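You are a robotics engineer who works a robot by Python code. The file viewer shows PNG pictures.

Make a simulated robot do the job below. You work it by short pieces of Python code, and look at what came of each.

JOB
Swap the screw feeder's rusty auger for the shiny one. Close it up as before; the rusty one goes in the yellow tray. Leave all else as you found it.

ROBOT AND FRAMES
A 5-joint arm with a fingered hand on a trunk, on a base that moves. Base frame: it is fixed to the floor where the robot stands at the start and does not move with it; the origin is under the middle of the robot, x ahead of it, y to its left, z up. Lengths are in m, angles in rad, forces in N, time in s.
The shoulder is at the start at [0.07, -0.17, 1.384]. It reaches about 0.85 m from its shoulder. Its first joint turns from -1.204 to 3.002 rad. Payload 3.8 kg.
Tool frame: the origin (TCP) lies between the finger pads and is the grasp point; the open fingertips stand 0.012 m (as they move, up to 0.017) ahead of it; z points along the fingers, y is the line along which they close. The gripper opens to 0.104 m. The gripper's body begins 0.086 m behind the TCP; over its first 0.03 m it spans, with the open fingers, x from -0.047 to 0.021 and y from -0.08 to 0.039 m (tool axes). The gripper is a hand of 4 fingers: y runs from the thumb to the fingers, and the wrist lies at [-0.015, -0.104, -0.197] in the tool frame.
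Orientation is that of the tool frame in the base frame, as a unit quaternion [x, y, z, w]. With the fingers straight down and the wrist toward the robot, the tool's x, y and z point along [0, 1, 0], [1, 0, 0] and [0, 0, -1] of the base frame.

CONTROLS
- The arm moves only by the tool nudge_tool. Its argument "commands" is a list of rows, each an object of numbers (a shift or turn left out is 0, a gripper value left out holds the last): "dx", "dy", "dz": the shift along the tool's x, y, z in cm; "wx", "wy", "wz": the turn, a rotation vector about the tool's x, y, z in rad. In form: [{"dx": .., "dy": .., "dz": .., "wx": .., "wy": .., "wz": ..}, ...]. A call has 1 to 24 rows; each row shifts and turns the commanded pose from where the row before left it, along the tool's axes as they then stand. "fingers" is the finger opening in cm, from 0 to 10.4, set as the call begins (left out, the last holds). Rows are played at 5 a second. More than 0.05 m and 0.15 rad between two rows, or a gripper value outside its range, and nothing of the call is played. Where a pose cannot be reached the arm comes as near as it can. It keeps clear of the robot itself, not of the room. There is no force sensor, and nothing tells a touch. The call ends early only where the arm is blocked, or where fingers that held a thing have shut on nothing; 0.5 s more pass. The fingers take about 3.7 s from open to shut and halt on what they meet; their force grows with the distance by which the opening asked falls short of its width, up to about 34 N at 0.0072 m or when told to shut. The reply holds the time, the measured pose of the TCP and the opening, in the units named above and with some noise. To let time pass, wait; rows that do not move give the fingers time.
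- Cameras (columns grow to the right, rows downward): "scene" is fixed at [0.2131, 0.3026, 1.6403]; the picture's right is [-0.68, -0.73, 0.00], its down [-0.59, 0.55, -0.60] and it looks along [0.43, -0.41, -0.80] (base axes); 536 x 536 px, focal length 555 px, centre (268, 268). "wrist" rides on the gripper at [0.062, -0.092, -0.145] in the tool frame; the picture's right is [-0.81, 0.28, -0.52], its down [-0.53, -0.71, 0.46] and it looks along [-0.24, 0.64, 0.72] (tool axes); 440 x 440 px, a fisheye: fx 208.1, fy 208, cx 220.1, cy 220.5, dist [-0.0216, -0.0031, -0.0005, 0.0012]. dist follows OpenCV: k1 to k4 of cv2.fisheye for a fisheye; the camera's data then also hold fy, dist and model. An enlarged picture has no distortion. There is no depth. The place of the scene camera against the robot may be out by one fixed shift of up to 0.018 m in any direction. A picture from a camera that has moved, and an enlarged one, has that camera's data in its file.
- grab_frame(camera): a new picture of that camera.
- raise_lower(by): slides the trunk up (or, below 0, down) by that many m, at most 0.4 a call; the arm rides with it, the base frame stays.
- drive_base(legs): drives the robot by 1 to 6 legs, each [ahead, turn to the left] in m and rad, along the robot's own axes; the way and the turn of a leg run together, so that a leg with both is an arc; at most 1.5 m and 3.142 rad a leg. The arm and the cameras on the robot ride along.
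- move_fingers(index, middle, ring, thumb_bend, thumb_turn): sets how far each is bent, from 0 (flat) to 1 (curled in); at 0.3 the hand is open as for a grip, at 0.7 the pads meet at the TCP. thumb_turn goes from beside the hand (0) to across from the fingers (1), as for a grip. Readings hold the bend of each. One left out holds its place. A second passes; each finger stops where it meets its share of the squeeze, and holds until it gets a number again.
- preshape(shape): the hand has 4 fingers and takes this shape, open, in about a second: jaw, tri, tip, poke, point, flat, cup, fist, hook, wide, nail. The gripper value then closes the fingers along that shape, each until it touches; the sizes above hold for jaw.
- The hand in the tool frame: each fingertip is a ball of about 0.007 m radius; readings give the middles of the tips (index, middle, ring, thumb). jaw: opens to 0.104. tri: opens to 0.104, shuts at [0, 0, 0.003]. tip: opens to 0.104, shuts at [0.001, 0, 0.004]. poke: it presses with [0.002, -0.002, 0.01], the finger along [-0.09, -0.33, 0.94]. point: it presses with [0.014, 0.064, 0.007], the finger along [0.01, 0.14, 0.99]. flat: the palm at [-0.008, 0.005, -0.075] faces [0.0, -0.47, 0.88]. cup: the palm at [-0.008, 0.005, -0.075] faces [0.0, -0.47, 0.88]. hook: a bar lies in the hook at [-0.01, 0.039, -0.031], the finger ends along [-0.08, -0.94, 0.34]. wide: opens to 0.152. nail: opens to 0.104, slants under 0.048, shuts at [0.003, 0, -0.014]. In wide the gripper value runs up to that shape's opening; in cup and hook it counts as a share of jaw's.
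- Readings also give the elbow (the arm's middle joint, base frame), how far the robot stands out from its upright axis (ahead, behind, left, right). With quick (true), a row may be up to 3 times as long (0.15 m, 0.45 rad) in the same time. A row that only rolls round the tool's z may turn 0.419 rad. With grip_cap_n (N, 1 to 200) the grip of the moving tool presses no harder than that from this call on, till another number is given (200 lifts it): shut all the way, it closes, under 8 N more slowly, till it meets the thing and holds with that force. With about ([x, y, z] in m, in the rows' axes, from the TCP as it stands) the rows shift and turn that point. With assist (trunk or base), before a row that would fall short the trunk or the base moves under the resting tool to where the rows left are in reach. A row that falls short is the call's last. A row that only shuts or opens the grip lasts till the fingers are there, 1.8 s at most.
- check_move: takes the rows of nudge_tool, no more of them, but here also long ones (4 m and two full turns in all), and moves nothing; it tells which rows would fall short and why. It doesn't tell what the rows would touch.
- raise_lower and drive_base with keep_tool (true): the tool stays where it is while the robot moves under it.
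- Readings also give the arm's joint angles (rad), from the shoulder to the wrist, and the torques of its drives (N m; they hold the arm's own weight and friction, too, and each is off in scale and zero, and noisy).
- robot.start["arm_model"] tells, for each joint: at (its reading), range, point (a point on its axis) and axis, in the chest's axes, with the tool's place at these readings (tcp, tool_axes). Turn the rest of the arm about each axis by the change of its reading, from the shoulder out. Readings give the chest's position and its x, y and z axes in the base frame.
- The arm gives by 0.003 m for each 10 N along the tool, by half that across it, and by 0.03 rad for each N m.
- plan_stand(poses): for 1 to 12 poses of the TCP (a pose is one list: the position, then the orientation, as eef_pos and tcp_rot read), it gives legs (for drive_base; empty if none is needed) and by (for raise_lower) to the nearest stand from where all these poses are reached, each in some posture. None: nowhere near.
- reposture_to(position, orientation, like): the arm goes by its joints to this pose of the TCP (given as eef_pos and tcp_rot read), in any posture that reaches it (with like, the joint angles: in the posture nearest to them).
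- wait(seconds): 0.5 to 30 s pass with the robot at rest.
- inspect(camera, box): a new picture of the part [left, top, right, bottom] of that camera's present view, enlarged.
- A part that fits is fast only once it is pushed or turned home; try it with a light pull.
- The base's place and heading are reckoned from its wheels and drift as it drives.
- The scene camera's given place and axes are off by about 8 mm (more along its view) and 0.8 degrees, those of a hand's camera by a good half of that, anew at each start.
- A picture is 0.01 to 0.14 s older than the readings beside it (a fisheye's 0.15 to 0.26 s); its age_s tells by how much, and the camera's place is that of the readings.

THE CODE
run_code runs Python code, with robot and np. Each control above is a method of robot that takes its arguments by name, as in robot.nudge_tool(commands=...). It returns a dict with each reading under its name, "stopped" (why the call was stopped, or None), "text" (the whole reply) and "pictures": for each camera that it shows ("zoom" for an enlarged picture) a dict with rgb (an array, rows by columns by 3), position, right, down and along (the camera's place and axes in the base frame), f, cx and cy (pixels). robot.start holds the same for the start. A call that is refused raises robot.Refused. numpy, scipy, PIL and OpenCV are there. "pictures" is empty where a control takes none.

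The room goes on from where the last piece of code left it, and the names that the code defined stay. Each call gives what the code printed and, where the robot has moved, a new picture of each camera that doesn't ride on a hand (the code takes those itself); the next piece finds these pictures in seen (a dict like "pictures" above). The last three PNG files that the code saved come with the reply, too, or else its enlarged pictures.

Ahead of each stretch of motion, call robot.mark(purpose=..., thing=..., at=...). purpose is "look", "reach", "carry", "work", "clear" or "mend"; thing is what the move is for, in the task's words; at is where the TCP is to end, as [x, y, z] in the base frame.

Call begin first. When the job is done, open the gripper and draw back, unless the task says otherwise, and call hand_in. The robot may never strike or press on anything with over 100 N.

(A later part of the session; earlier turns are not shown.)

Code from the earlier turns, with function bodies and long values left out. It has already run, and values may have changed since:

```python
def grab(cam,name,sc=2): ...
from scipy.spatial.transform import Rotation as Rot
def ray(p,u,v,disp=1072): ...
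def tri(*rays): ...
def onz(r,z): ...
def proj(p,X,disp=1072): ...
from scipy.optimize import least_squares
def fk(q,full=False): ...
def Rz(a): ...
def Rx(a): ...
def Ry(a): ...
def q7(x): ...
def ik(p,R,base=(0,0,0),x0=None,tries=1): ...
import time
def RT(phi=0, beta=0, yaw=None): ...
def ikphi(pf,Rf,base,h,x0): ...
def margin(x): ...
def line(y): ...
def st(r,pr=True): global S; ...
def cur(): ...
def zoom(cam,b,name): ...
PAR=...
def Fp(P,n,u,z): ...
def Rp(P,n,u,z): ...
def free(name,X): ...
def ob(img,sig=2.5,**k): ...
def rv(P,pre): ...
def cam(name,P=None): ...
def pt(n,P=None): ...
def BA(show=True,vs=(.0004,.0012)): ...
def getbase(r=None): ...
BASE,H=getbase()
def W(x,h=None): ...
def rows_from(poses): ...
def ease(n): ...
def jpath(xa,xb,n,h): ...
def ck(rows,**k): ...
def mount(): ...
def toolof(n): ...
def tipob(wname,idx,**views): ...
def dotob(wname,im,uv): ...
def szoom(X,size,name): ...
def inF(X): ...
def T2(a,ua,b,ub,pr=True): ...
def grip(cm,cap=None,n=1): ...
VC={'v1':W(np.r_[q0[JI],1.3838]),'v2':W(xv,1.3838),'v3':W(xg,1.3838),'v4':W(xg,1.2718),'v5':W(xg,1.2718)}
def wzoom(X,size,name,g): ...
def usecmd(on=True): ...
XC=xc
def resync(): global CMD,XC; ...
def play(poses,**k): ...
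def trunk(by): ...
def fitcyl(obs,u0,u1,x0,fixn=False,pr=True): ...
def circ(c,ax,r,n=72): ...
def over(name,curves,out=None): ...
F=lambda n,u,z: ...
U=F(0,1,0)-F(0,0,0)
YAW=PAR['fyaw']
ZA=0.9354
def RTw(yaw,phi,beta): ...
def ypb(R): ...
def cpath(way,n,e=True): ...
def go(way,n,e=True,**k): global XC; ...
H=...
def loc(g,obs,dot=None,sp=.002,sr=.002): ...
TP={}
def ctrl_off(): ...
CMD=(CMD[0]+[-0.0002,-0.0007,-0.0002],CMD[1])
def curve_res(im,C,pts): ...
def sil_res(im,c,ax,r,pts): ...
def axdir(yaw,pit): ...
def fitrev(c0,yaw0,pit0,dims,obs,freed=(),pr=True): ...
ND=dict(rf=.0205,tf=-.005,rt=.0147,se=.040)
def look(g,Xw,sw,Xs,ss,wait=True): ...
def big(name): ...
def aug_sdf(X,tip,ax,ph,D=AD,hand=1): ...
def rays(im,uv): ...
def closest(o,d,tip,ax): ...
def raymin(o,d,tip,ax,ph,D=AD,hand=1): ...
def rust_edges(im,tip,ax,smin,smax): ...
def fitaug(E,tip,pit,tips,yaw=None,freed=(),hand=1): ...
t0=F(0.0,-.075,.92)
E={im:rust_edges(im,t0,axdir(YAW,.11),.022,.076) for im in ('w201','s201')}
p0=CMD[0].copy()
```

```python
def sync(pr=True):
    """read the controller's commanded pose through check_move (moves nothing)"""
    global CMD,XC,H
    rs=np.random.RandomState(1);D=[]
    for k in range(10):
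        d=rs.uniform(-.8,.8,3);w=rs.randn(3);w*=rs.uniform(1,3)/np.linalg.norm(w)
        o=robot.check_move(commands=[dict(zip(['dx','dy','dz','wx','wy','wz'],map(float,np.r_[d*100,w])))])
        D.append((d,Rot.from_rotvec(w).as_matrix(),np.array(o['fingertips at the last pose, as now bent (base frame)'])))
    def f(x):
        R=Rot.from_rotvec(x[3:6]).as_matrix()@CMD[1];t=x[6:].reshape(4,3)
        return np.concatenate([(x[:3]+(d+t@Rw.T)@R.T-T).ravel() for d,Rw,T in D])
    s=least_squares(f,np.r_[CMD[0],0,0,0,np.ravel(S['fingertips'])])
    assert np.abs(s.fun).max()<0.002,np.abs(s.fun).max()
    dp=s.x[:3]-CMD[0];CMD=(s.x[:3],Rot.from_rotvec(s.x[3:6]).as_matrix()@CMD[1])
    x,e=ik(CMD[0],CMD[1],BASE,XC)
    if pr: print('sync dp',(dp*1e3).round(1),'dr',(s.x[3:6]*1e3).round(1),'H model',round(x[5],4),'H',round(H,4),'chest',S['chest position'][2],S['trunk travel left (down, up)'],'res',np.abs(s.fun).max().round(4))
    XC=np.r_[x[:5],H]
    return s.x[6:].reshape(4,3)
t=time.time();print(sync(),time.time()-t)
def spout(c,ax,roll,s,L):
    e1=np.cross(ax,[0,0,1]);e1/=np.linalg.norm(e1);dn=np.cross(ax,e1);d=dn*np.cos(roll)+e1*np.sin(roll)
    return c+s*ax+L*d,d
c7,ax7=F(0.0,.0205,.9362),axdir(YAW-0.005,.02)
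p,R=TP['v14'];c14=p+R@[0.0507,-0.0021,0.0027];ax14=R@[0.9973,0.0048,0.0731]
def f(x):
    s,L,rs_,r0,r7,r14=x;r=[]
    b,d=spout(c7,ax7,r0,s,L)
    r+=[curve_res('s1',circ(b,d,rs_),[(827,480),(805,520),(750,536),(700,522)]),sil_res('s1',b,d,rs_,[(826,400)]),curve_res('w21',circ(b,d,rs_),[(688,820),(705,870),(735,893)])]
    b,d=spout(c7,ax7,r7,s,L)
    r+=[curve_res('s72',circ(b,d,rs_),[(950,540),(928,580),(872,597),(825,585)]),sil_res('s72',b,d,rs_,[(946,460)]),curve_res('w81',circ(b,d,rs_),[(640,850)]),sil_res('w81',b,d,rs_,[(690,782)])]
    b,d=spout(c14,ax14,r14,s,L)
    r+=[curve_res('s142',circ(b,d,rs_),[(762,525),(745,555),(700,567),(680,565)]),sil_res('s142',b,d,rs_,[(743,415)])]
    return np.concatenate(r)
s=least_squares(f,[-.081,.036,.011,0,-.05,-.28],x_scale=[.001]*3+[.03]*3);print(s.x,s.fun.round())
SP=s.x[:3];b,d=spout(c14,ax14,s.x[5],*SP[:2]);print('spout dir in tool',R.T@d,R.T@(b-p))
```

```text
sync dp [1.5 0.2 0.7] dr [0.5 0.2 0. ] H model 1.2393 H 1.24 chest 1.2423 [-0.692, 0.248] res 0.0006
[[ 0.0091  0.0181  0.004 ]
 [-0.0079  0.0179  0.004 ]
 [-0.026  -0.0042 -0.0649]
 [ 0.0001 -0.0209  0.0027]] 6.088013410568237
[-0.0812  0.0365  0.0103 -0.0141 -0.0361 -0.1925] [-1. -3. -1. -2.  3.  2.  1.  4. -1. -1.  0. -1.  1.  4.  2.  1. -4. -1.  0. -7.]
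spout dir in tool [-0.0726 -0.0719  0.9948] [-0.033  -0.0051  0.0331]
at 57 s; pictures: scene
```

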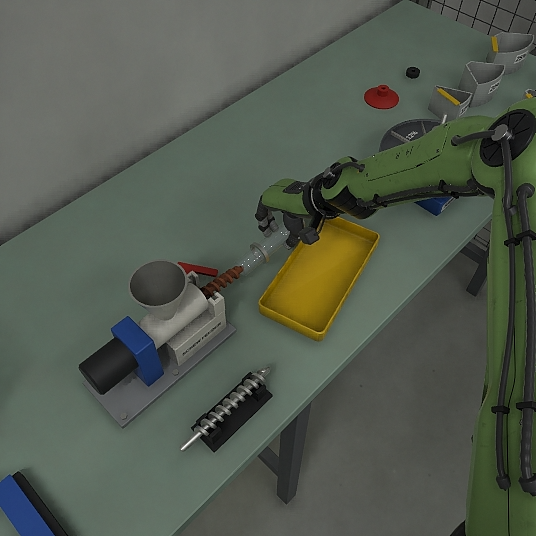

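```python
Rn=Rz(-0.06)@Rx(-0.195)@RT(0.1,0.032,0)
pp=np.array([0.697,-0.16,PAR['tz']+0.0309])
xp,e=ik(pp,Rn,BASE,XC);print(xp,e,margin(xp))
robot.mark(purpose='carry',thing='clear nozzle of the screw feeder',at=list(pp))
poses,x1=cpath([(CMD[0]-0.016*U+[0,0,0.001],YAW,0.0)],3,False)
p2=jpath(x1,xp,8,H);print([p for p,R in p2])
r=play(poses+p2[1:]);XC=xp
trunk(xp[5]-H+0.002)
look(22,CMD[0]+[0,0.04,-0.01],130,CMD[0]+[0,0.02,-0.01],100)
```

```text
[-1.0874  2.2145  1.1619  0.04    2.3333  1.1802] 3.6331172434202554e-12 0.06456379338925688
phi [0.072, 0.065, 0.056]
[array([ 0.6365, -0.1385,  0.9217]), array([ 0.6403, -0.1416,  0.923 ]), array([ 0.6466, -0.146 ,  0.9252]), array([ 0.655 , -0.1508,  0.9281]), array([ 0.6647, -0.155 ,  0.9314]), array([ 0.6748, -0.158 ,  0.9349]), array([ 0.6844, -0.1595,  0.938 ]), array([ 0.6922, -0.16  ,  0.9405]), array([ 0.697 , -0.16  ,  0.9419])]
t 59.0 stop None p [0.6974, -0.1593, 0.9419] q [0.721, 0.687, -0.023, 0.092] gap 0.0227 
  j [-1.082, 2.215, 0.0, 1.164, 0.0, 0.042, 2.332] tq [11.93, 5.81, 0.37, -4.76, -0.13, -0.8, 0.19] 
  base [0.0149, 0.3129, 0.198] chest [0.0198, 0.313, 1.2378] bend [0.61, 0.62, 1.0, 0.6, 1.0]
  err mm [ 0.4  0.7 -0. ] mrad [ 2.9 -3.2  0.7]
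t 60.3 stop None p [0.6969, -0.1586, 0.8839] q [0.721, 0.687, -0.025, 0.091] gap 0.0227 
  j [-1.089, 2.218, 0.0, 1.164, 0.0, 0.038, 2.337] tq [12.13, 5.18, 0.44, -4.15, -0.14, -0.85, 0.12] 
  base [0.0149, 0.3129, 0.198] chest [0.0192, 0.313, 1.1822] bend [0.61, 0.62, 1.0, 0.6, 1.0]
  H 1.1822 [-0.635, 0.305] err mm [-0.1  1.4 -0.2] mrad [1.6 1.1 0.3]
gap 0.0227 [[0.0089, 0.0173, 0.004], [-0.0087, 0.0187, 0.0036], [-0.0262, -0.0044, -0.0644], [-0.0001, -0.0211, 0.0024]]
at 61 s; pictures: scene, w221.png, s221.png
```

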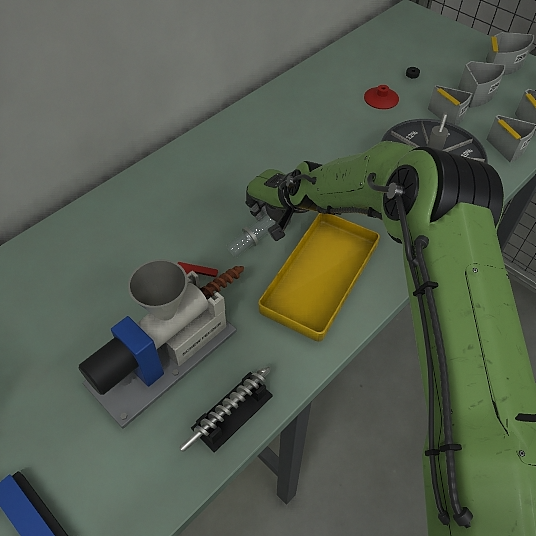

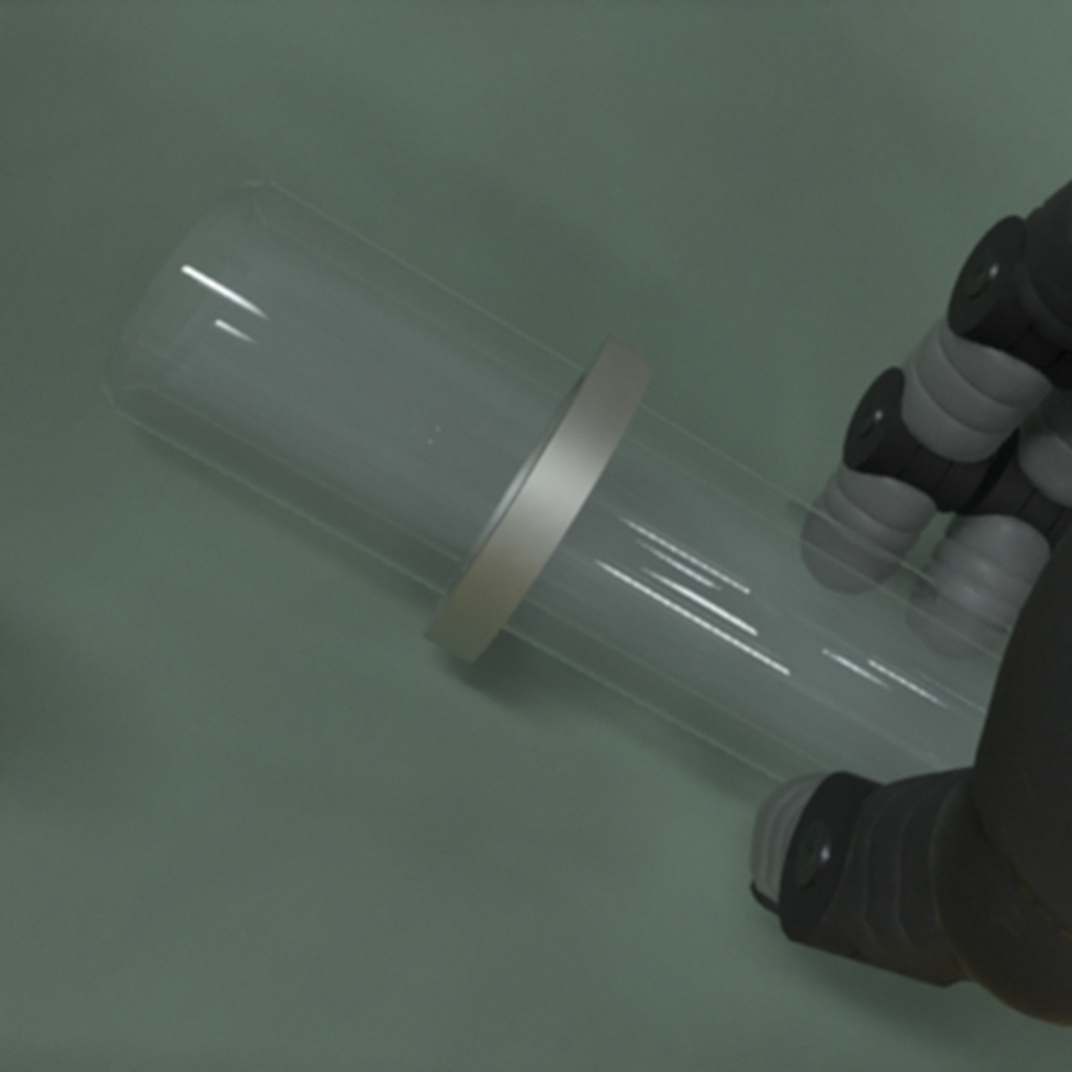

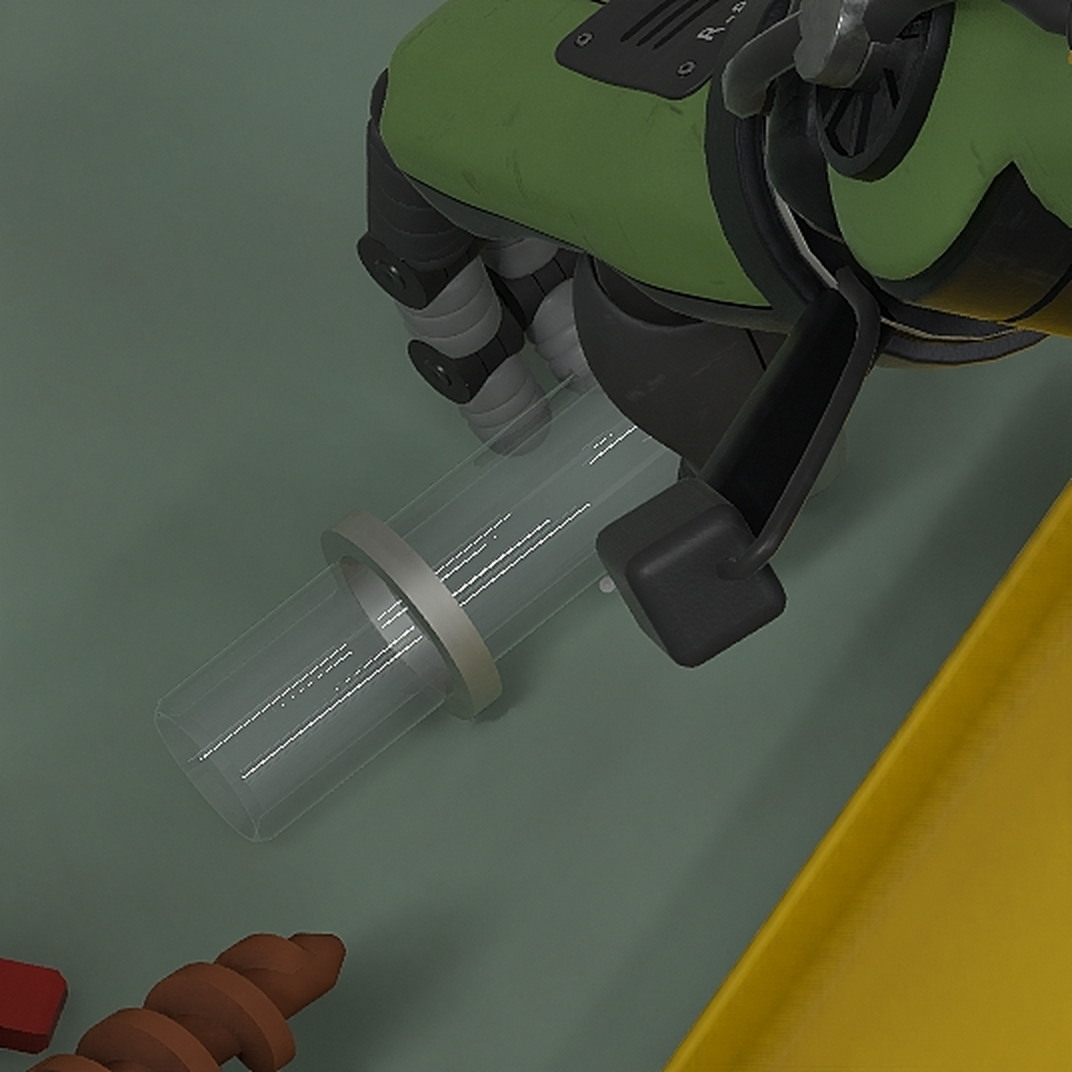

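```python
sync();VC['v22']=(CMD[0].copy(),CMD[1].copy())
p,R=loc('v22',{},('s221',(607,585)),sp=.0007)
c,ax,d=fitrev(p+R@[.05,0,0],-.06,-.19,ND,[
 ('w221','c',0,'rf',[(608,336),(423,635),(527,478)]),('w221','c','tf','rf',[(655,363),(472,664),(580,507)]),
 ('s221','c','tf','rf',[(358,507),(440,578),(502,688)]),('s221','c',0,'rf',[(320,545),(330,530),(405,598),(474,705),(465,720)]),
 ('w221','c','se','rt',[(268,180),(182,267),(113,408)]),('s221','c','se','rt',[(162,698),(201,758),(244,777),(273,838)]),
 ('s221','s',0,'rt',[(200,668),(325,570),(390,519),(560,384),(300,816),(440,706),(497,659),(595,580)]),('w221','s',0,'rt',[(280,184),(580,370),(650,412),(810,510),(150,430),(430,588),(510,632),(780,781)])])
a=R.T@ax;q=R.T@(c-p);print('in tool: flange',q,'axis',a,'at x=0',q-a*q[0]/a[0])
print('spigot gap',(c+.039*ax)[2]-.0148*.98-PAR['tz'],'spout gap',spout(c,ax,0,-.071,.0365)[0][2]-PAR['tz'])
for ro in (-.1,0,.1): b,d=spout(c,ax,ro,*SP[:2]);print(ro,curve_res('s221',circ(b,d,SP[2]),[(846,450),(830,486),(812,496)]))
```

```text
sync dp [ 0.3  0.9 -0.8] dr [ 0.6 -0.4  0.8] H model 1.1813 H 1.1822 chest 1.1822 [-0.635, 0.305] res 0.0006
loc v22 true-cmd mm [0. 0. 0.] mrad [0. 0. 0.] F [  63.4 -199.9  883.4] res [0. 0.]
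F [  66.6 -150.1  873. ] yaw-f,pitch mrad -105.5 -198.2 {} sd [0.3 0.2 0.4 6.1 8.8] 
 res [  1.   4.   2.  -1.   2.  -1.   0.  -2.  -2.   2.   1.  -4.  -0.  -1.  -2.  -1.  -1.   0. -10.  -0.  -0.   1.   1.   1.   2.  -1.   0.  -1.  -2.
   1.  -2.  -2.  -2.   0.   2.   1.   0.]
in tool: flange [ 0.0509 -0.0013  0.0021] axis [0.9992 0.0153 0.0373] at x=0 [ 0.     -0.0021  0.0002]
spigot gap -0.00044856142448845837 spout gap -7.387844705208924e-05
-0.1 [ 9.4232 16.6367 17.0449]
0 [-0.2182  2.0034  4.3622]
0.1 [-13.6576 -14.2322 -10.4687]
at 61 s; pictures: scene
```

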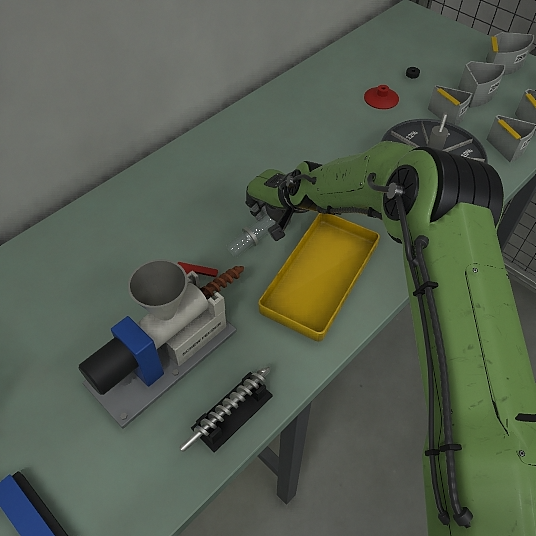

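```python
robot.mark(purpose='clear',thing='clear nozzle of the screw feeder',at=list(CMD[0]+[0,0,0.05]))
NOZ_PARK=(CMD[0].copy(),CMD[1].copy(),H,XC.copy())
grip(3.8)
look(23,CMD[0]+[0,0.04,-0.01],130,CMD[0]+[0,0.02,-0.01],100)
```

```text
t 62.1 stop None p [0.6969, -0.1585, 0.8837] q [0.721, 0.687, -0.025, 0.091] gap 0.0375 
  j [-1.089, 2.218, 0.0, 1.164, 0.0, 0.038, 2.337] tq [11.82, 5.73, 0.46, -4.24, -0.12, -0.68, 0.11] 
  base [0.0149, 0.3129, 0.198] chest [0.0193, 0.3129, 1.1822] bend [0.55, 0.55, 0.96, 0.56, 1.0]
  tips [[0.0088, 0.0257, 0.0044], [-0.0082, 0.0264, 0.0046], [-0.0242, -0.0066, -0.0556], [0.0002, -0.0273, 0.0034]]
  err mm [-0.4  0.6  0.3] mrad [ 1.   1.5 -0.5]
gap 0.0372 [[0.0088, 0.0257, 0.0044], [-0.0082, 0.0264, 0.0046], [-0.0242, -0.0066, -0.0556], [0.0002, -0.0273, 0.0034]]
at 63 s; pictures: scene, w231.png, s231.png
```

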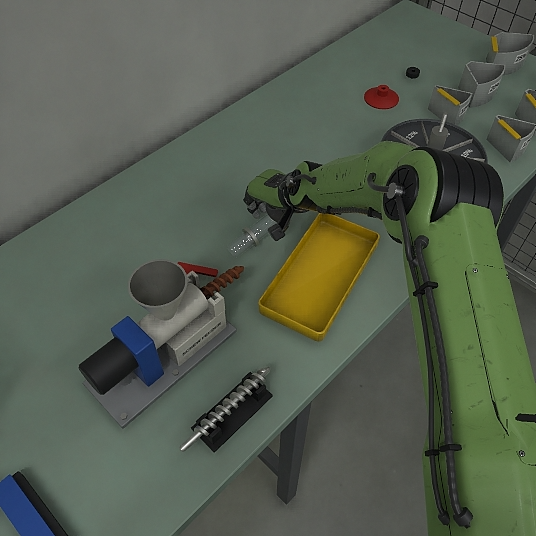

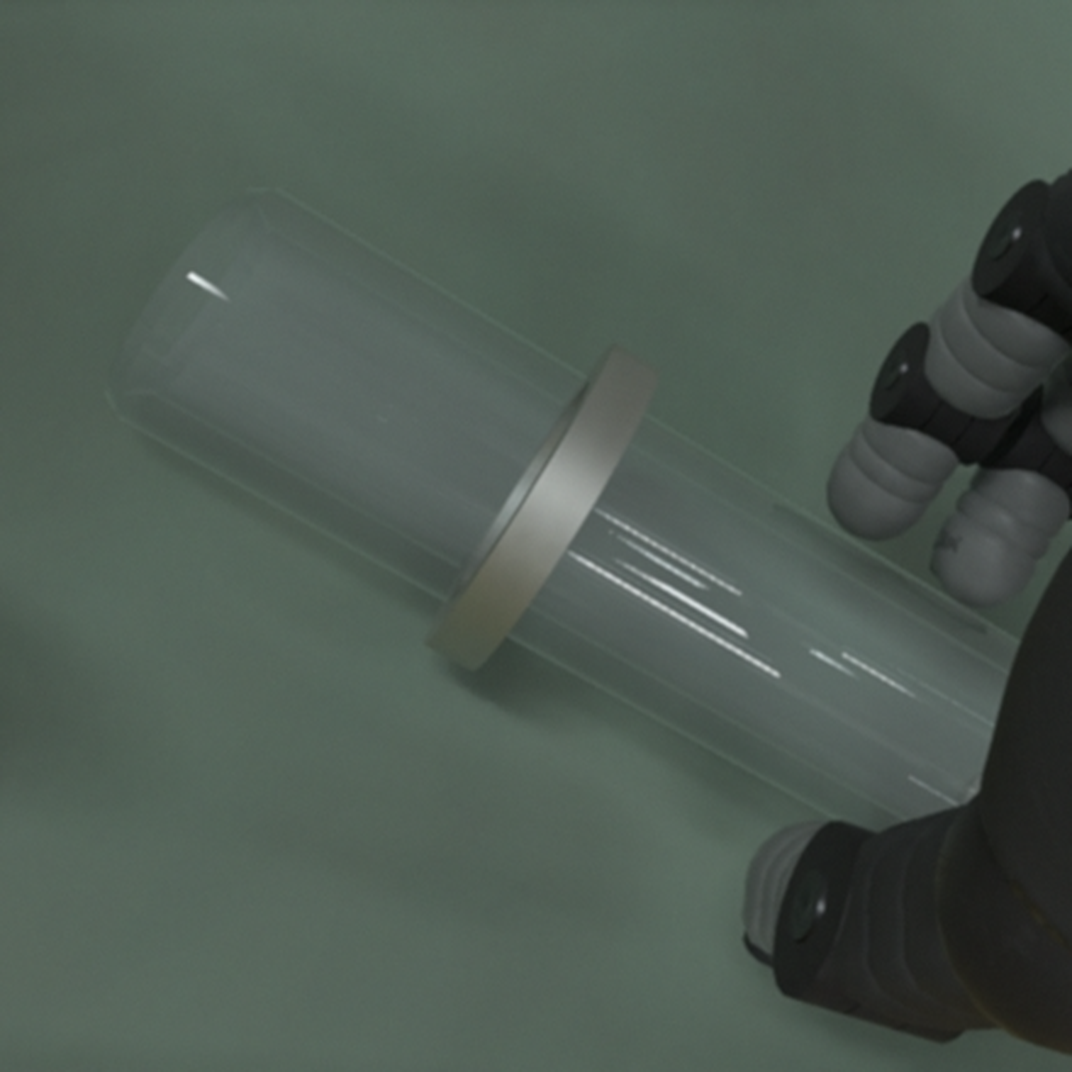

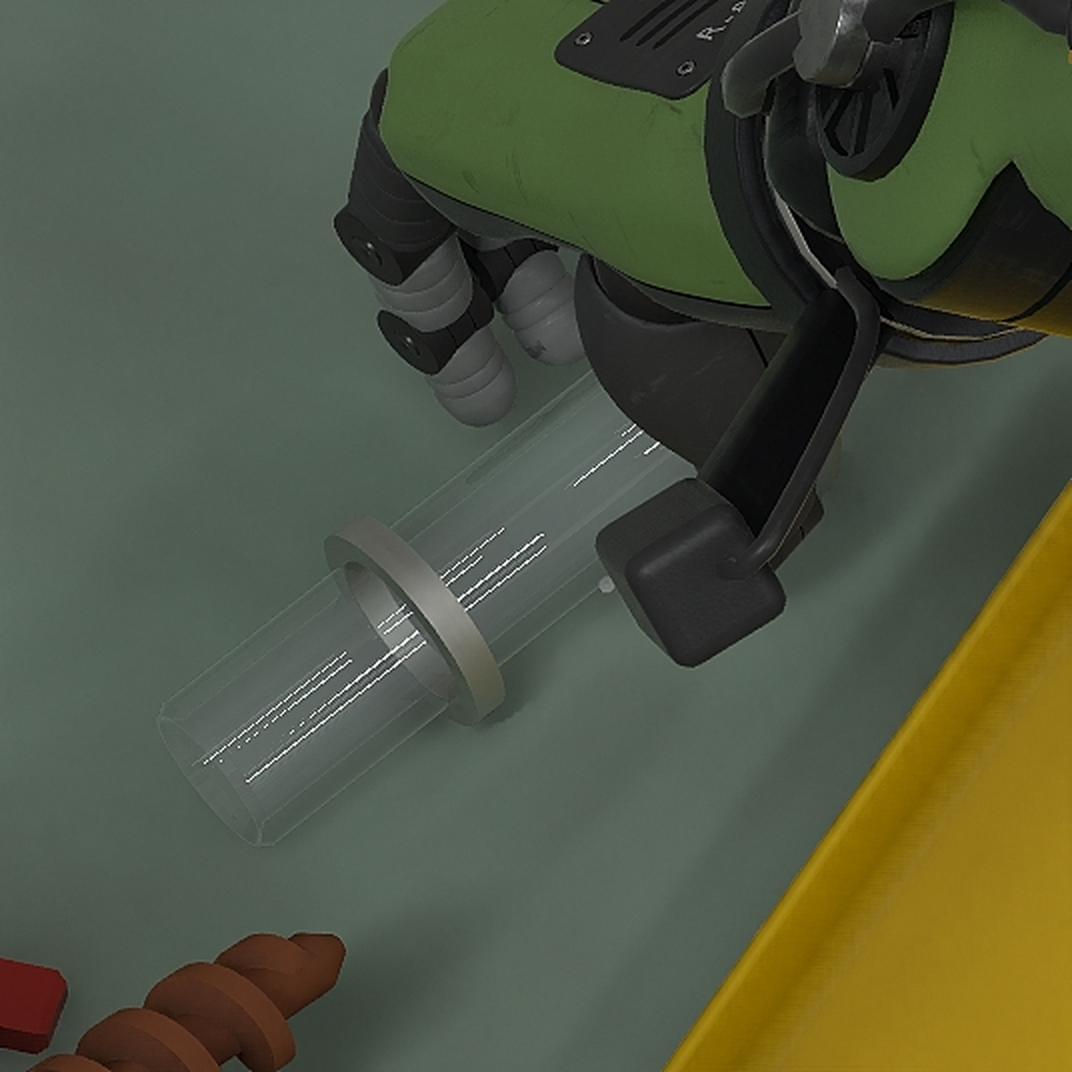

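```python
tipR=F(.0017,-.0756,.9159);axR=axdir(YAW+.02,.15)
for ph in (0,0.1):
    Rr=RT(ph,0.15,YAW+.02);pr_=tipR+0.052*axR-Rr@[0,-0.0015,0.002]
    print(ph,ik(pr_,Rr,BASE,XC)[0],ik(pr_-0.1*U+[0,0,0.004],RT(ph,0.08),BASE,XC)[0],ik((0.570,-0.1855,0.868),RT(ph,0.04,0.29),BASE,XC)[0])
Rr=RT(0.0,0.15,YAW+.02);pr_=tipR+0.052*axR-Rr@[0,-0.0015,0.002];xr,e=ik(pr_,Rr,BASE,XC)
trunk(xr[5]-H);sync()
robot.mark(purpose='reach',thing='rusty auger',at=list(pr_))
way=[(F(0.012,-0.085,0.952),YAW,0.05),(pr_+[0,-0.008,0.025],YAW+.02,0.12),(pr_,YAW+.02,0.15)]
poses,x=cpath(way,12);print([inF(p) for p,R in poses])
szoom(NOZ_PARK[0]+[0,0.02,-0.01],100,'s241')
```

```text
0 [-0.8899  2.2203  1.6603 -0.055   2.4315  1.2319] [-0.9444  2.0901  1.4221  0.1033  2.2753  1.253 ] [-0.9062  1.8285  1.1706  0.4885  1.7827  1.2091]
0.1 [-0.802   2.1326  1.7433 -0.1535  2.3338  1.2142] [-0.8465  1.9953  1.5046  0.0085  2.1698  1.2404] [-0.8138  1.7305  1.2028  0.4614  1.69    1.2077]
t 63.9 stop None p [0.698, -0.1593, 0.9335] q [0.721, 0.687, -0.025, 0.091] gap 0.0372 
  j [-1.089, 2.218, 0.0, 1.164, 0.0, 0.038, 2.337] tq [11.98, 5.96, 0.18, -4.59, -0.1, -0.59, 0.2] 
  base [0.0149, 0.3129, 0.198] chest [0.0201, 0.3127, 1.2317] bend [0.55, 0.55, 0.95, 0.56, 1.0]
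  H 1.2319 [-0.684, 0.256] err mm [ 0.7 -0.2  0.4] mrad [ 1.   1.5 -0.5]
sync dp [ 0. -0.  0.] dr [-0.1 -0.  -0.1] H model 1.231 H 1.2319 chest 1.2317 [-0.684, 0.256] res 0.0006
phi [0.111, 0.135, 0.163, 0.194, 0.222, 0.241, 0.243, 0.226, 0.196, 0.161, 0.075, -0.0]
[array([ 0.0634, -0.1999,  0.9331]), array([ 0.0587, -0.1927,  0.9354]), array([ 0.0518, -0.1813,  0.9387]), array([ 0.0436, -0.1664,  0.9424]), array([ 0.0349, -0.1488,  0.9461]), array([ 0.0264, -0.129 ,  0.9491]), array([ 0.0188, -0.108 ,  0.9512]), array([ 0.0125, -0.0867,  0.952 ]), array([ 0.0068, -0.063 ,  0.9518]), array([ 0.0028, -0.0416,  0.9513]), array([ 0.002 , -0.0308,  0.9496]), array([ 0.0021, -0.026 ,  0.937 ]), array([ 0.0022, -0.0245,  0.9256])]
at 64 s; pictures: scene, s241.png
```

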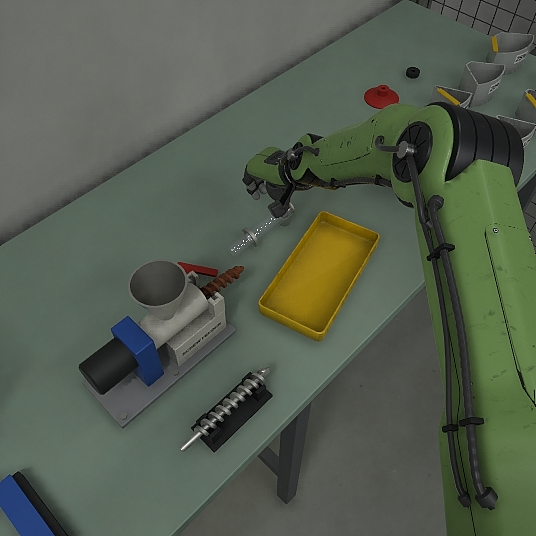

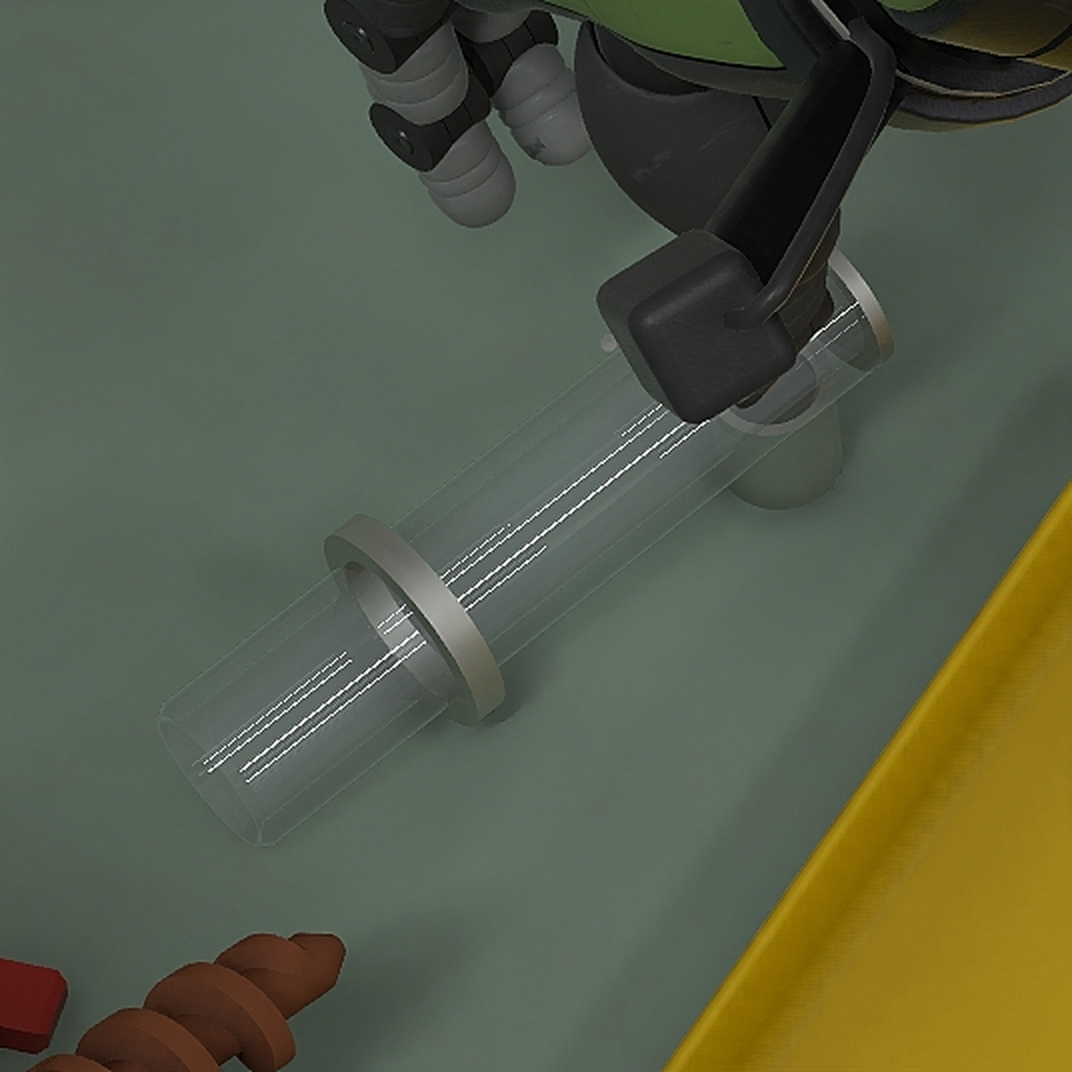

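```python
r=go(way,12)
r=grip(0,16)
look(25,F(0,-0.025,.93),120,F(0,-0.03,.94),100,False)
```

```text
phi [0.111, 0.135, 0.163, 0.194, 0.222, 0.241, 0.243, 0.226, 0.196, 0.161, 0.075, -0.0]
t 66.6 stop None p [0.6316, 0.0148, 0.9253] q [0.688, 0.722, 0.05, -0.054] gap 0.0372 
  j [-0.892, 2.227, 0.0, 1.662, 0.0, -0.059, 2.438] tq [10.88, 6.23, 0.21, -2.35, -0.08, -0.55, 0.14] 
  base [0.0149, 0.3129, 0.198] chest [0.0202, 0.313, 1.2317] bend [0.55, 0.55, 0.95, 0.56, 1.0]
  err mm [ 0.8  0.3 -0.3] mrad [-2.8  2.  -1.8]
t 68.3 stop None p [0.6316, 0.0145, 0.9257] q [0.688, 0.722, 0.052, -0.053] gap 0.0126 
  j [-0.89, 2.227, 0.0, 1.663, 0.0, -0.061, 2.436] tq [10.93, 6.77, 0.6, -2.47, -0.13, -0.43, 0.15] 
  base [0.0149, 0.3129, 0.198] chest [0.0199, 0.3129, 1.2317] bend [0.65, 0.65, 0.99, 0.64, 1.0]
  tips [[0.0078, 0.0124, 0.005], [-0.0085, 0.0134, 0.0035], [-0.0246, -0.007, -0.0609], [0.0005, -0.0169, 0.003]]
  err mm [0.8 0.  0.1] mrad [-1.3 -2.2 -2.2]
gap 0.0126 [[0.0078, 0.0124, 0.005], [-0.0085, 0.0134, 0.0035], [-0.0246, -0.007, -0.0609], [0.0005, -0.0169, 0.003]]
at 68 s; pictures: scene, w251.png, s251.png
```

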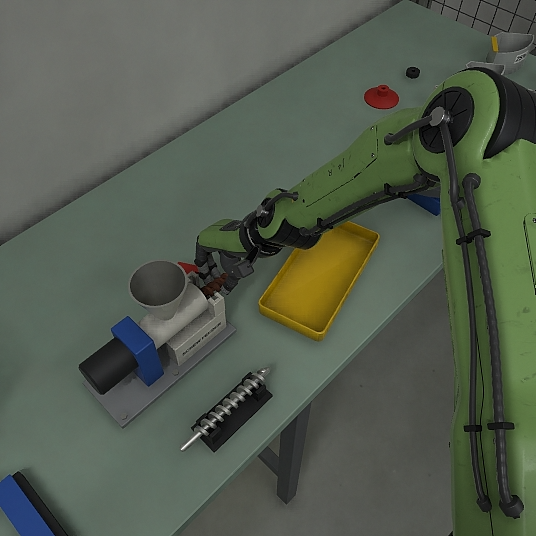

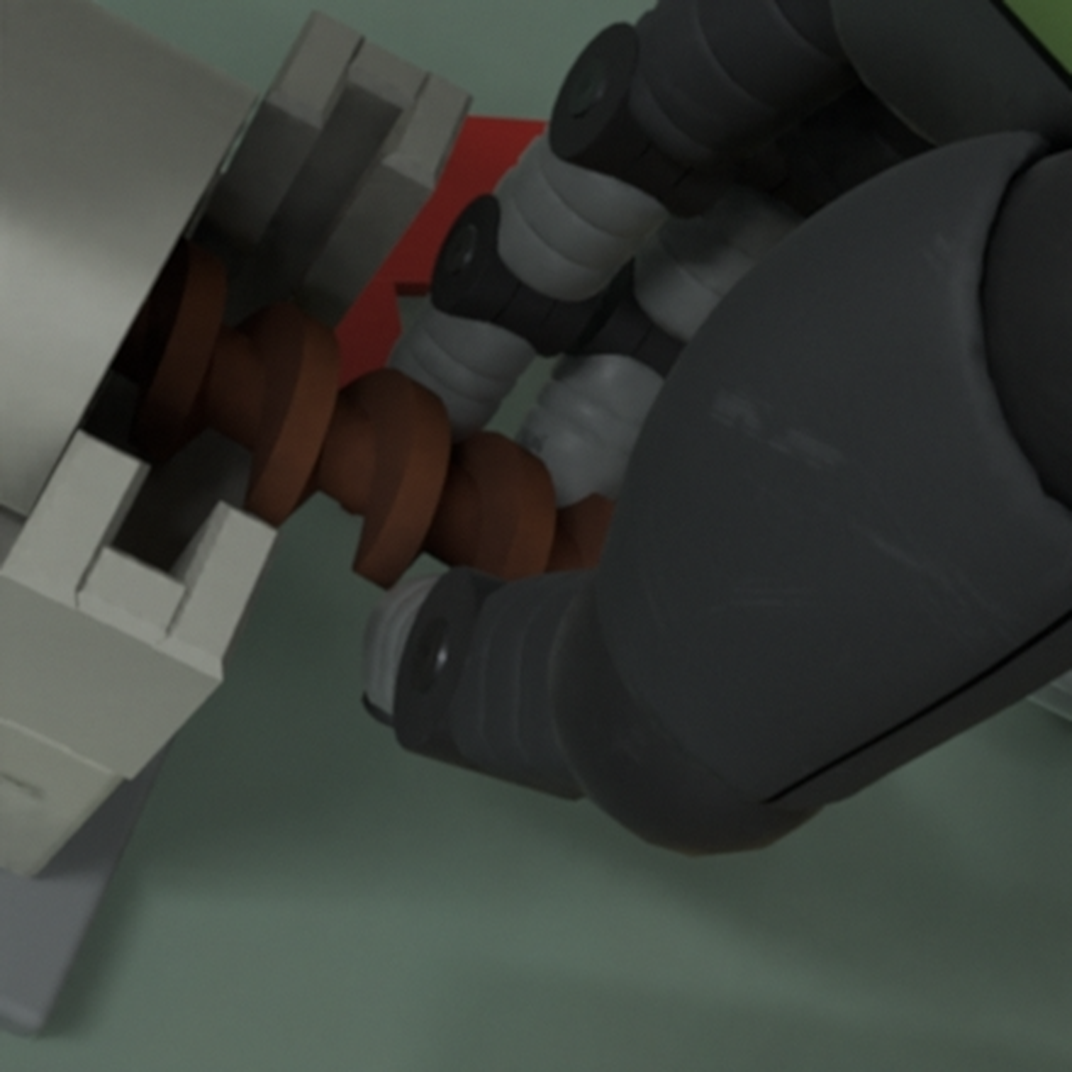

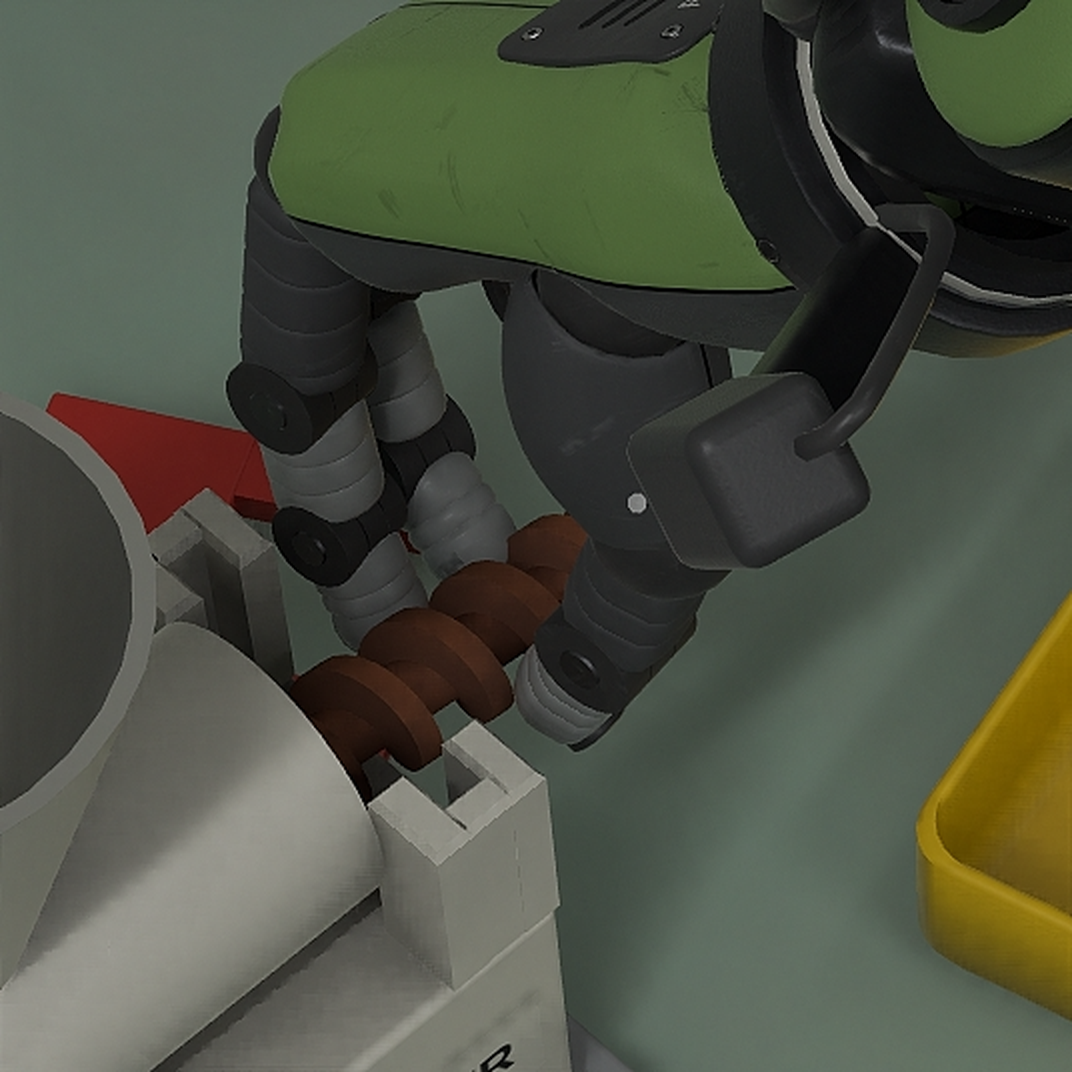

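```python
p0=CMD[0].copy()
way=[(F(0.002,-0.045,0.9285),YAW+.008,0.11),(F(0.002,-0.132,0.930),YAW,0.09)]
robot.mark(purpose='work',thing='rusty auger',at=list(way[-1][0]))
r=go(way,11)
look(26,F(0,-0.05,.93),150,F(0,-0.06,.94),125)
```

```text
phi [0.025, 0.06, 0.086, 0.103, 0.12, 0.135, 0.148, 0.156, 0.16, 0.161, 0.159]
t 71.3 stop None p [0.6349, -0.0932, 0.9296] q [0.691, 0.718, 0.086, 0.022] gap 0.0124 
  j [-0.784, 1.923, 0.0, 1.518, 0.0, -0.003, 2.094] tq [8.79, 9.8, 0.21, -1.78, -0.09, -0.48, 0.24] 
  base [0.0149, 0.3129, 0.198] chest [0.0189, 0.3136, 1.2338] bend [0.65, 0.66, 1.0, 0.63, 1.0]
  err mm [ 1.  -0.2 -0.4] mrad [-1.8  4.6  1. ]
gap 0.0124 [[0.0103, 0.0113, 0.0048], [-0.0085, 0.0134, 0.0035], [-0.0256, -0.0041, -0.067], [0.0005, -0.0169, 0.003]]
at 72 s; pictures: scene, w261.png, s261.png
```

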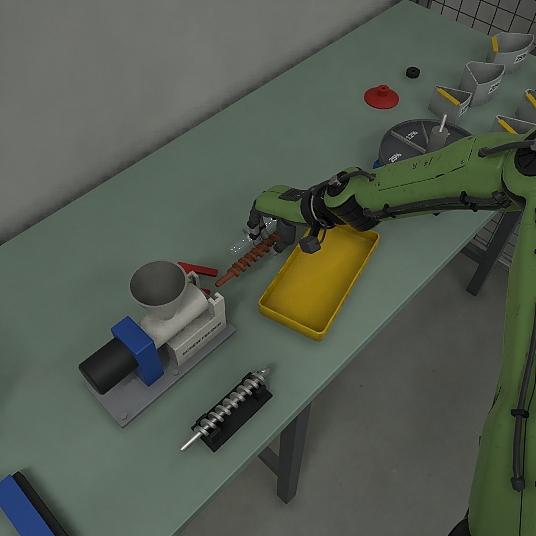

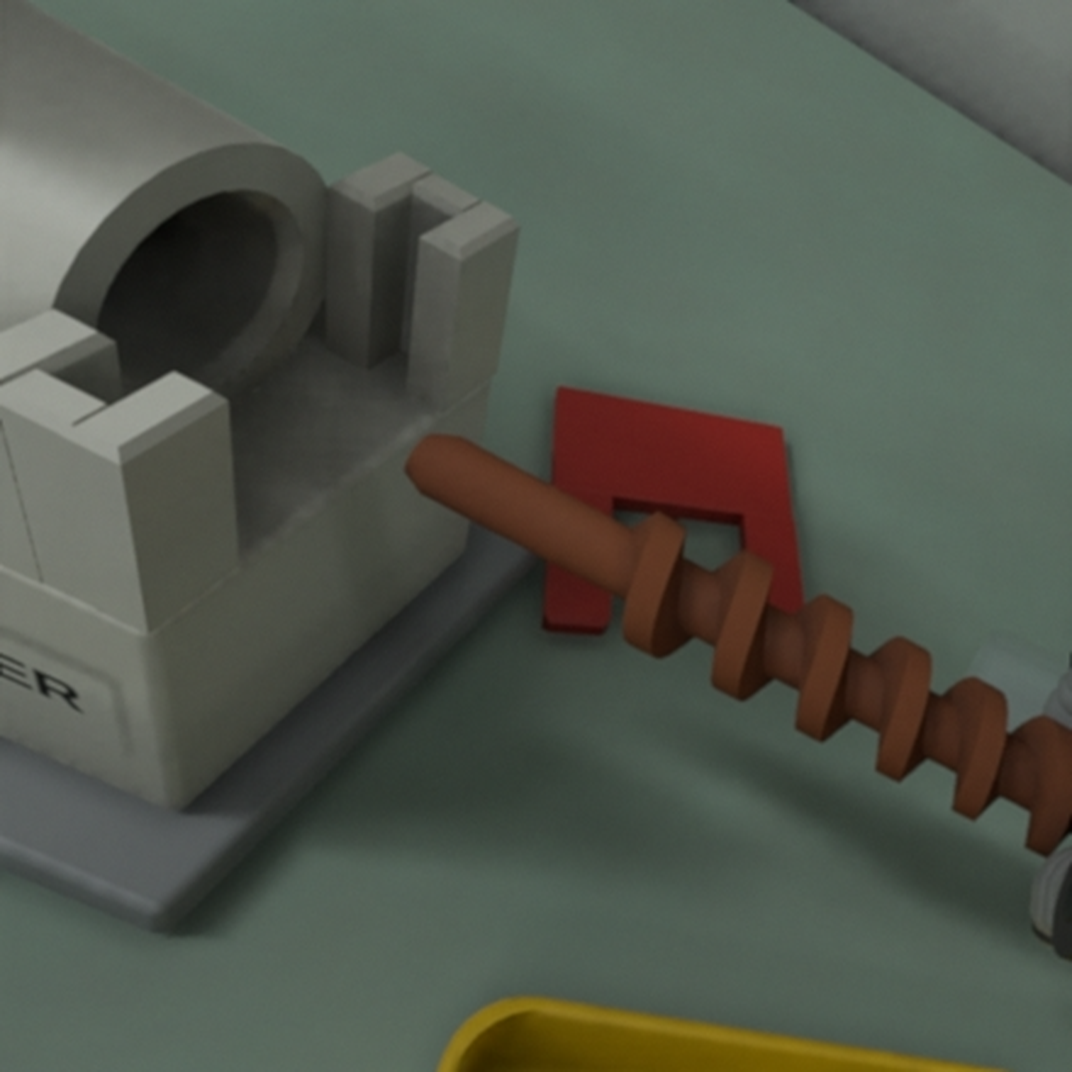

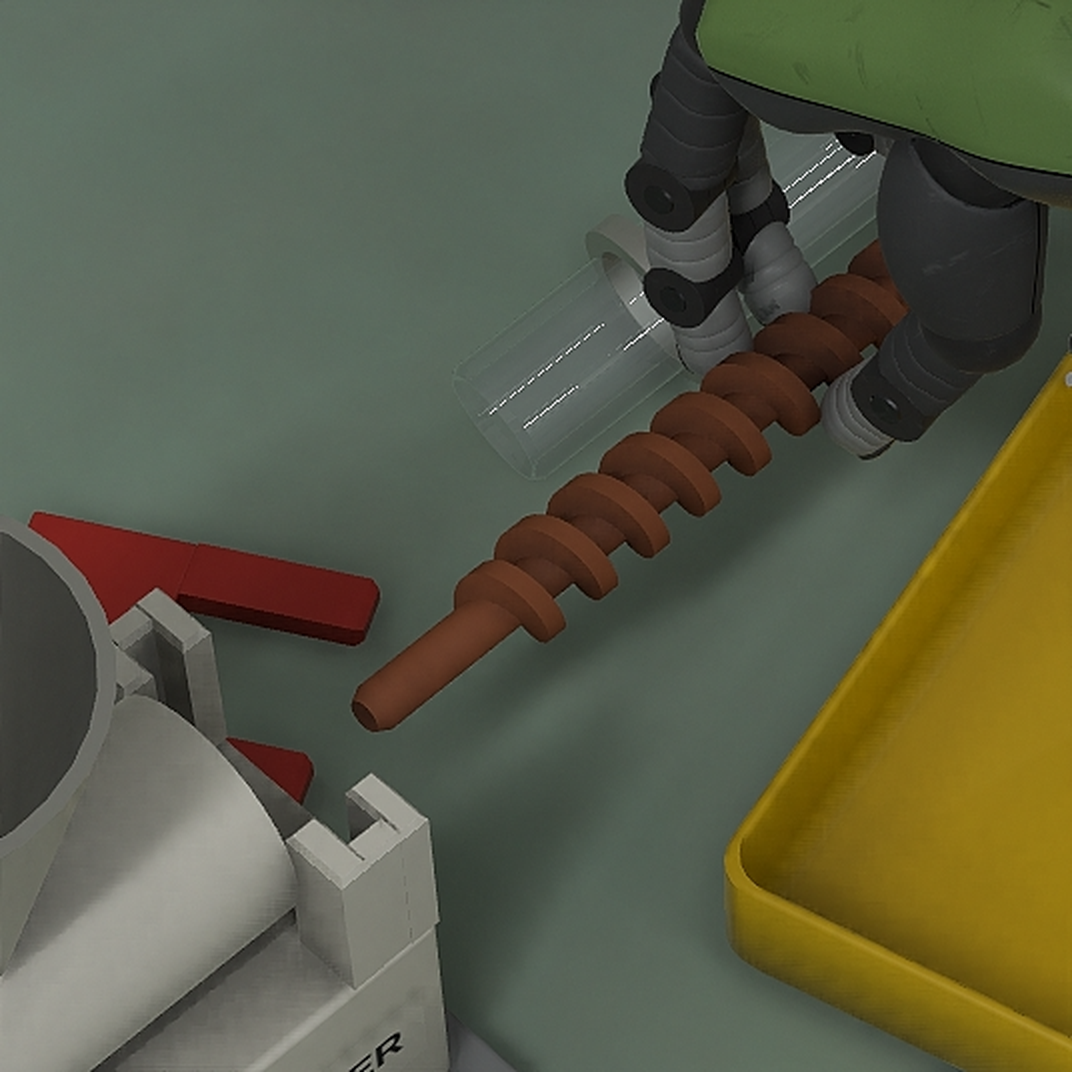

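```python
p,R=loc('v26',dict(w261=dict(o_nof=(121,464),o_nif=(228,400),o_nib=(53,308),o_fob=(399,151),o_fof=(520,224),o_fif=(460,260),pl_nf=(158,919),o_nof0=(150,630))),('s261',(1072,378)))
tail=T2('s261',(365,717),'w261',(415,457))
ax=axdir(YAW,.06);t0=tail-0.173*ax
E={im:rust_edges(im,t0,ax,.072,.128) for im in ('w261','s261')}
_t,ax,_=fitaug(E,tail,.06,dict(s261=(365,717),w261=(415,457)))
a=R.T@ax;q=R.T@(_t-p);print('in tool: tail',q,'axis',a,'at x=0',q-a*q[0]/a[0]);AUG_T=(q,a)
print('housing');fitrev(F(0,.0205,ZA),YAW,0,dict(R=.0245,r=.017,r2=.0155,s2=.003),[
 ('w261','c',0,'R',[(255,142),(180,165),(110,222),(55,303),(318,177)]),('w261','c',0,'r',[(245,189),(170,218),(97,325),(295,220),(304,260),(265,350)]),('w261','c','s2','r2',[(278,250),(252,312),(200,368)]),
 ('w211','c',0,'R',[(180,110),(50,147),(290,150)]),('w211','c',0,'r',[(175,170),(60,218),(21,300),(280,212)]),
 ('w181','c',0,'R',[(435,203),(330,252),(260,328),(212,412)]),('w181','c',0,'r',[(420,254),(330,305),(250,410)]),
 ('s101','c',0,'R',[(140,665),(200,693),(260,752),(310,822),(337,900)]),('s261','c',0,'R',[(140,696),(220,750),(280,830),(297,895)])],('R','r','r2','s2'));
```

```text
loc v26 true-cmd mm [0.1 0.8 0. ] mrad [0.9 0.8 0.4] F [   2.2 -131.2  930. ] res [-0.7 -0.6 -0.7 -0.5  1.2  1.   0.1  1.3 -0.2 -0.2  0.4 -0.6  0.  -2.3 -1.1  1.9 -0.3  0.9]
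[0.6239 0.0261 0.9329] F [ -4.3 -12.7 932.9] [0.0004, 0.0004]
tip [  0.4 -12.6 928.6] yaw,pitch -38 -22 lip [  1.7  22.  927.9] tail [  6.9 160.2 924.8] medres 1.34 [] tipres [-15.   0.  22.   0.]
in tool: tail [ 0.118  -0.002   0.0118] axis [0.9924 0.0342 0.1183] at x=0 [ 0.     -0.006  -0.0022]
housing
F [ -0.   21.  935.4] yaw-f,pitch mrad 1.6 20.0 {'R': 24.0, 'r': 17.4, 'r2': 19.8, 's2': 5.5} sd [ 0.2  0.3  0.5 10.6 12.5  0.5  0.4  3.2  2. ] 
 res [-6. -3.  0. -1.  1. -4. -2.  1.  1. -1. -3.  0.  0. -0. 15.  8. 22. 18.  2. -9. 22. -5. -7. -4.  1. -2.  2. -0.  1.  2.  1.  1. -4.  0.  0.  2. -3.]
at 72 s; pictures: none, as the robot has not moved
```

```python
ax=axdir(YAW+.04,.044);t0=tail-0.173*ax
E={im:rust_edges(im,t0,ax,.072,.128) for im in ('w261','s261')}
_t,ax,_=fitaug(E,tail,.044,dict(s261=(365,717),w261=(415,457)),yaw=YAW+.04)
a=R.T@ax;q=R.T@(_t-p);print('in tool: tail',q,'axis',a,'at x=0',q-a*q[0]/a[0]);AUG_T=(q,a)
HO=[
 ('w261','c',0,'R',[(255,142),(180,165),(110,222),(55,303),(318,177)]),('w261','c',0,'r',[(245,189),(170,218),(97,325),(295,220),(304,260),(265,350)]),
 ('w181','c',0,'R',[(435,203),(330,252),(260,328),(212,412)]),('w181','c',0,'r',[(420,254),(330,305),(250,410)]),
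 ('w201','c',0,'R',[(205,171),(80,207),(5,285),(300,197)]),('w201','c',0,'r',[(200,226),(110,262),(55,350),(290,262)]),
 ('s101','c',0,'R',[(140,665),(200,693),(260,752),(310,822),(337,900)]),('s261','c',0,'R',[(140,696),(220,750),(280,830),(297,895)]),('w74','c',0,'R',[(530,215),(440,262),(330,380),(250,490),(203,600)]),
 ('w261','c','s2','r2',[(278,250),(252,312),(200,368)])]
fitrev(F(0,.0205,ZA),YAW,0,dict(R=.024,r=.0173,r2=.0155,s2=.003),HO,('R','r','r2'));
```

```text
tip [ -3.3 -13.2 932. ] yaw,pitch 28 38 lip [ -4.3  22.  933.3] tail [ -8.2 159.6 938.7] medres 0.14 [] tipres [-0. -0. 10. -0.]
in tool: tail [ 0.1178 -0.0051  0.0079] axis [ 0.9986 -0.0217  0.0484] at x=0 [ 0.     -0.0025  0.0022]
F [ -0.1  20.7 936.3] yaw-f,pitch mrad 3.0 1.5 {'R': 23.9, 'r': 16.9, 'r2': 15.8} sd [0.1 0.2 0.3 6.1 9.4 0.2 0.2 0.5] 
 res [-1.  4.  6.  1.  3. -1.  1. -1.  0. -2. -4.  0. -1.  0.  2.  0.  5. -2. -1. -0. -0. -2.  1.  2. -2.  5. -0.  1.  1.  0. -5. -1.  0.  1. -3.  0. -7.
 -1. -2. -2. -1.  3. -0.]
at 72 s; pictures: none, as the robot has not moved
```

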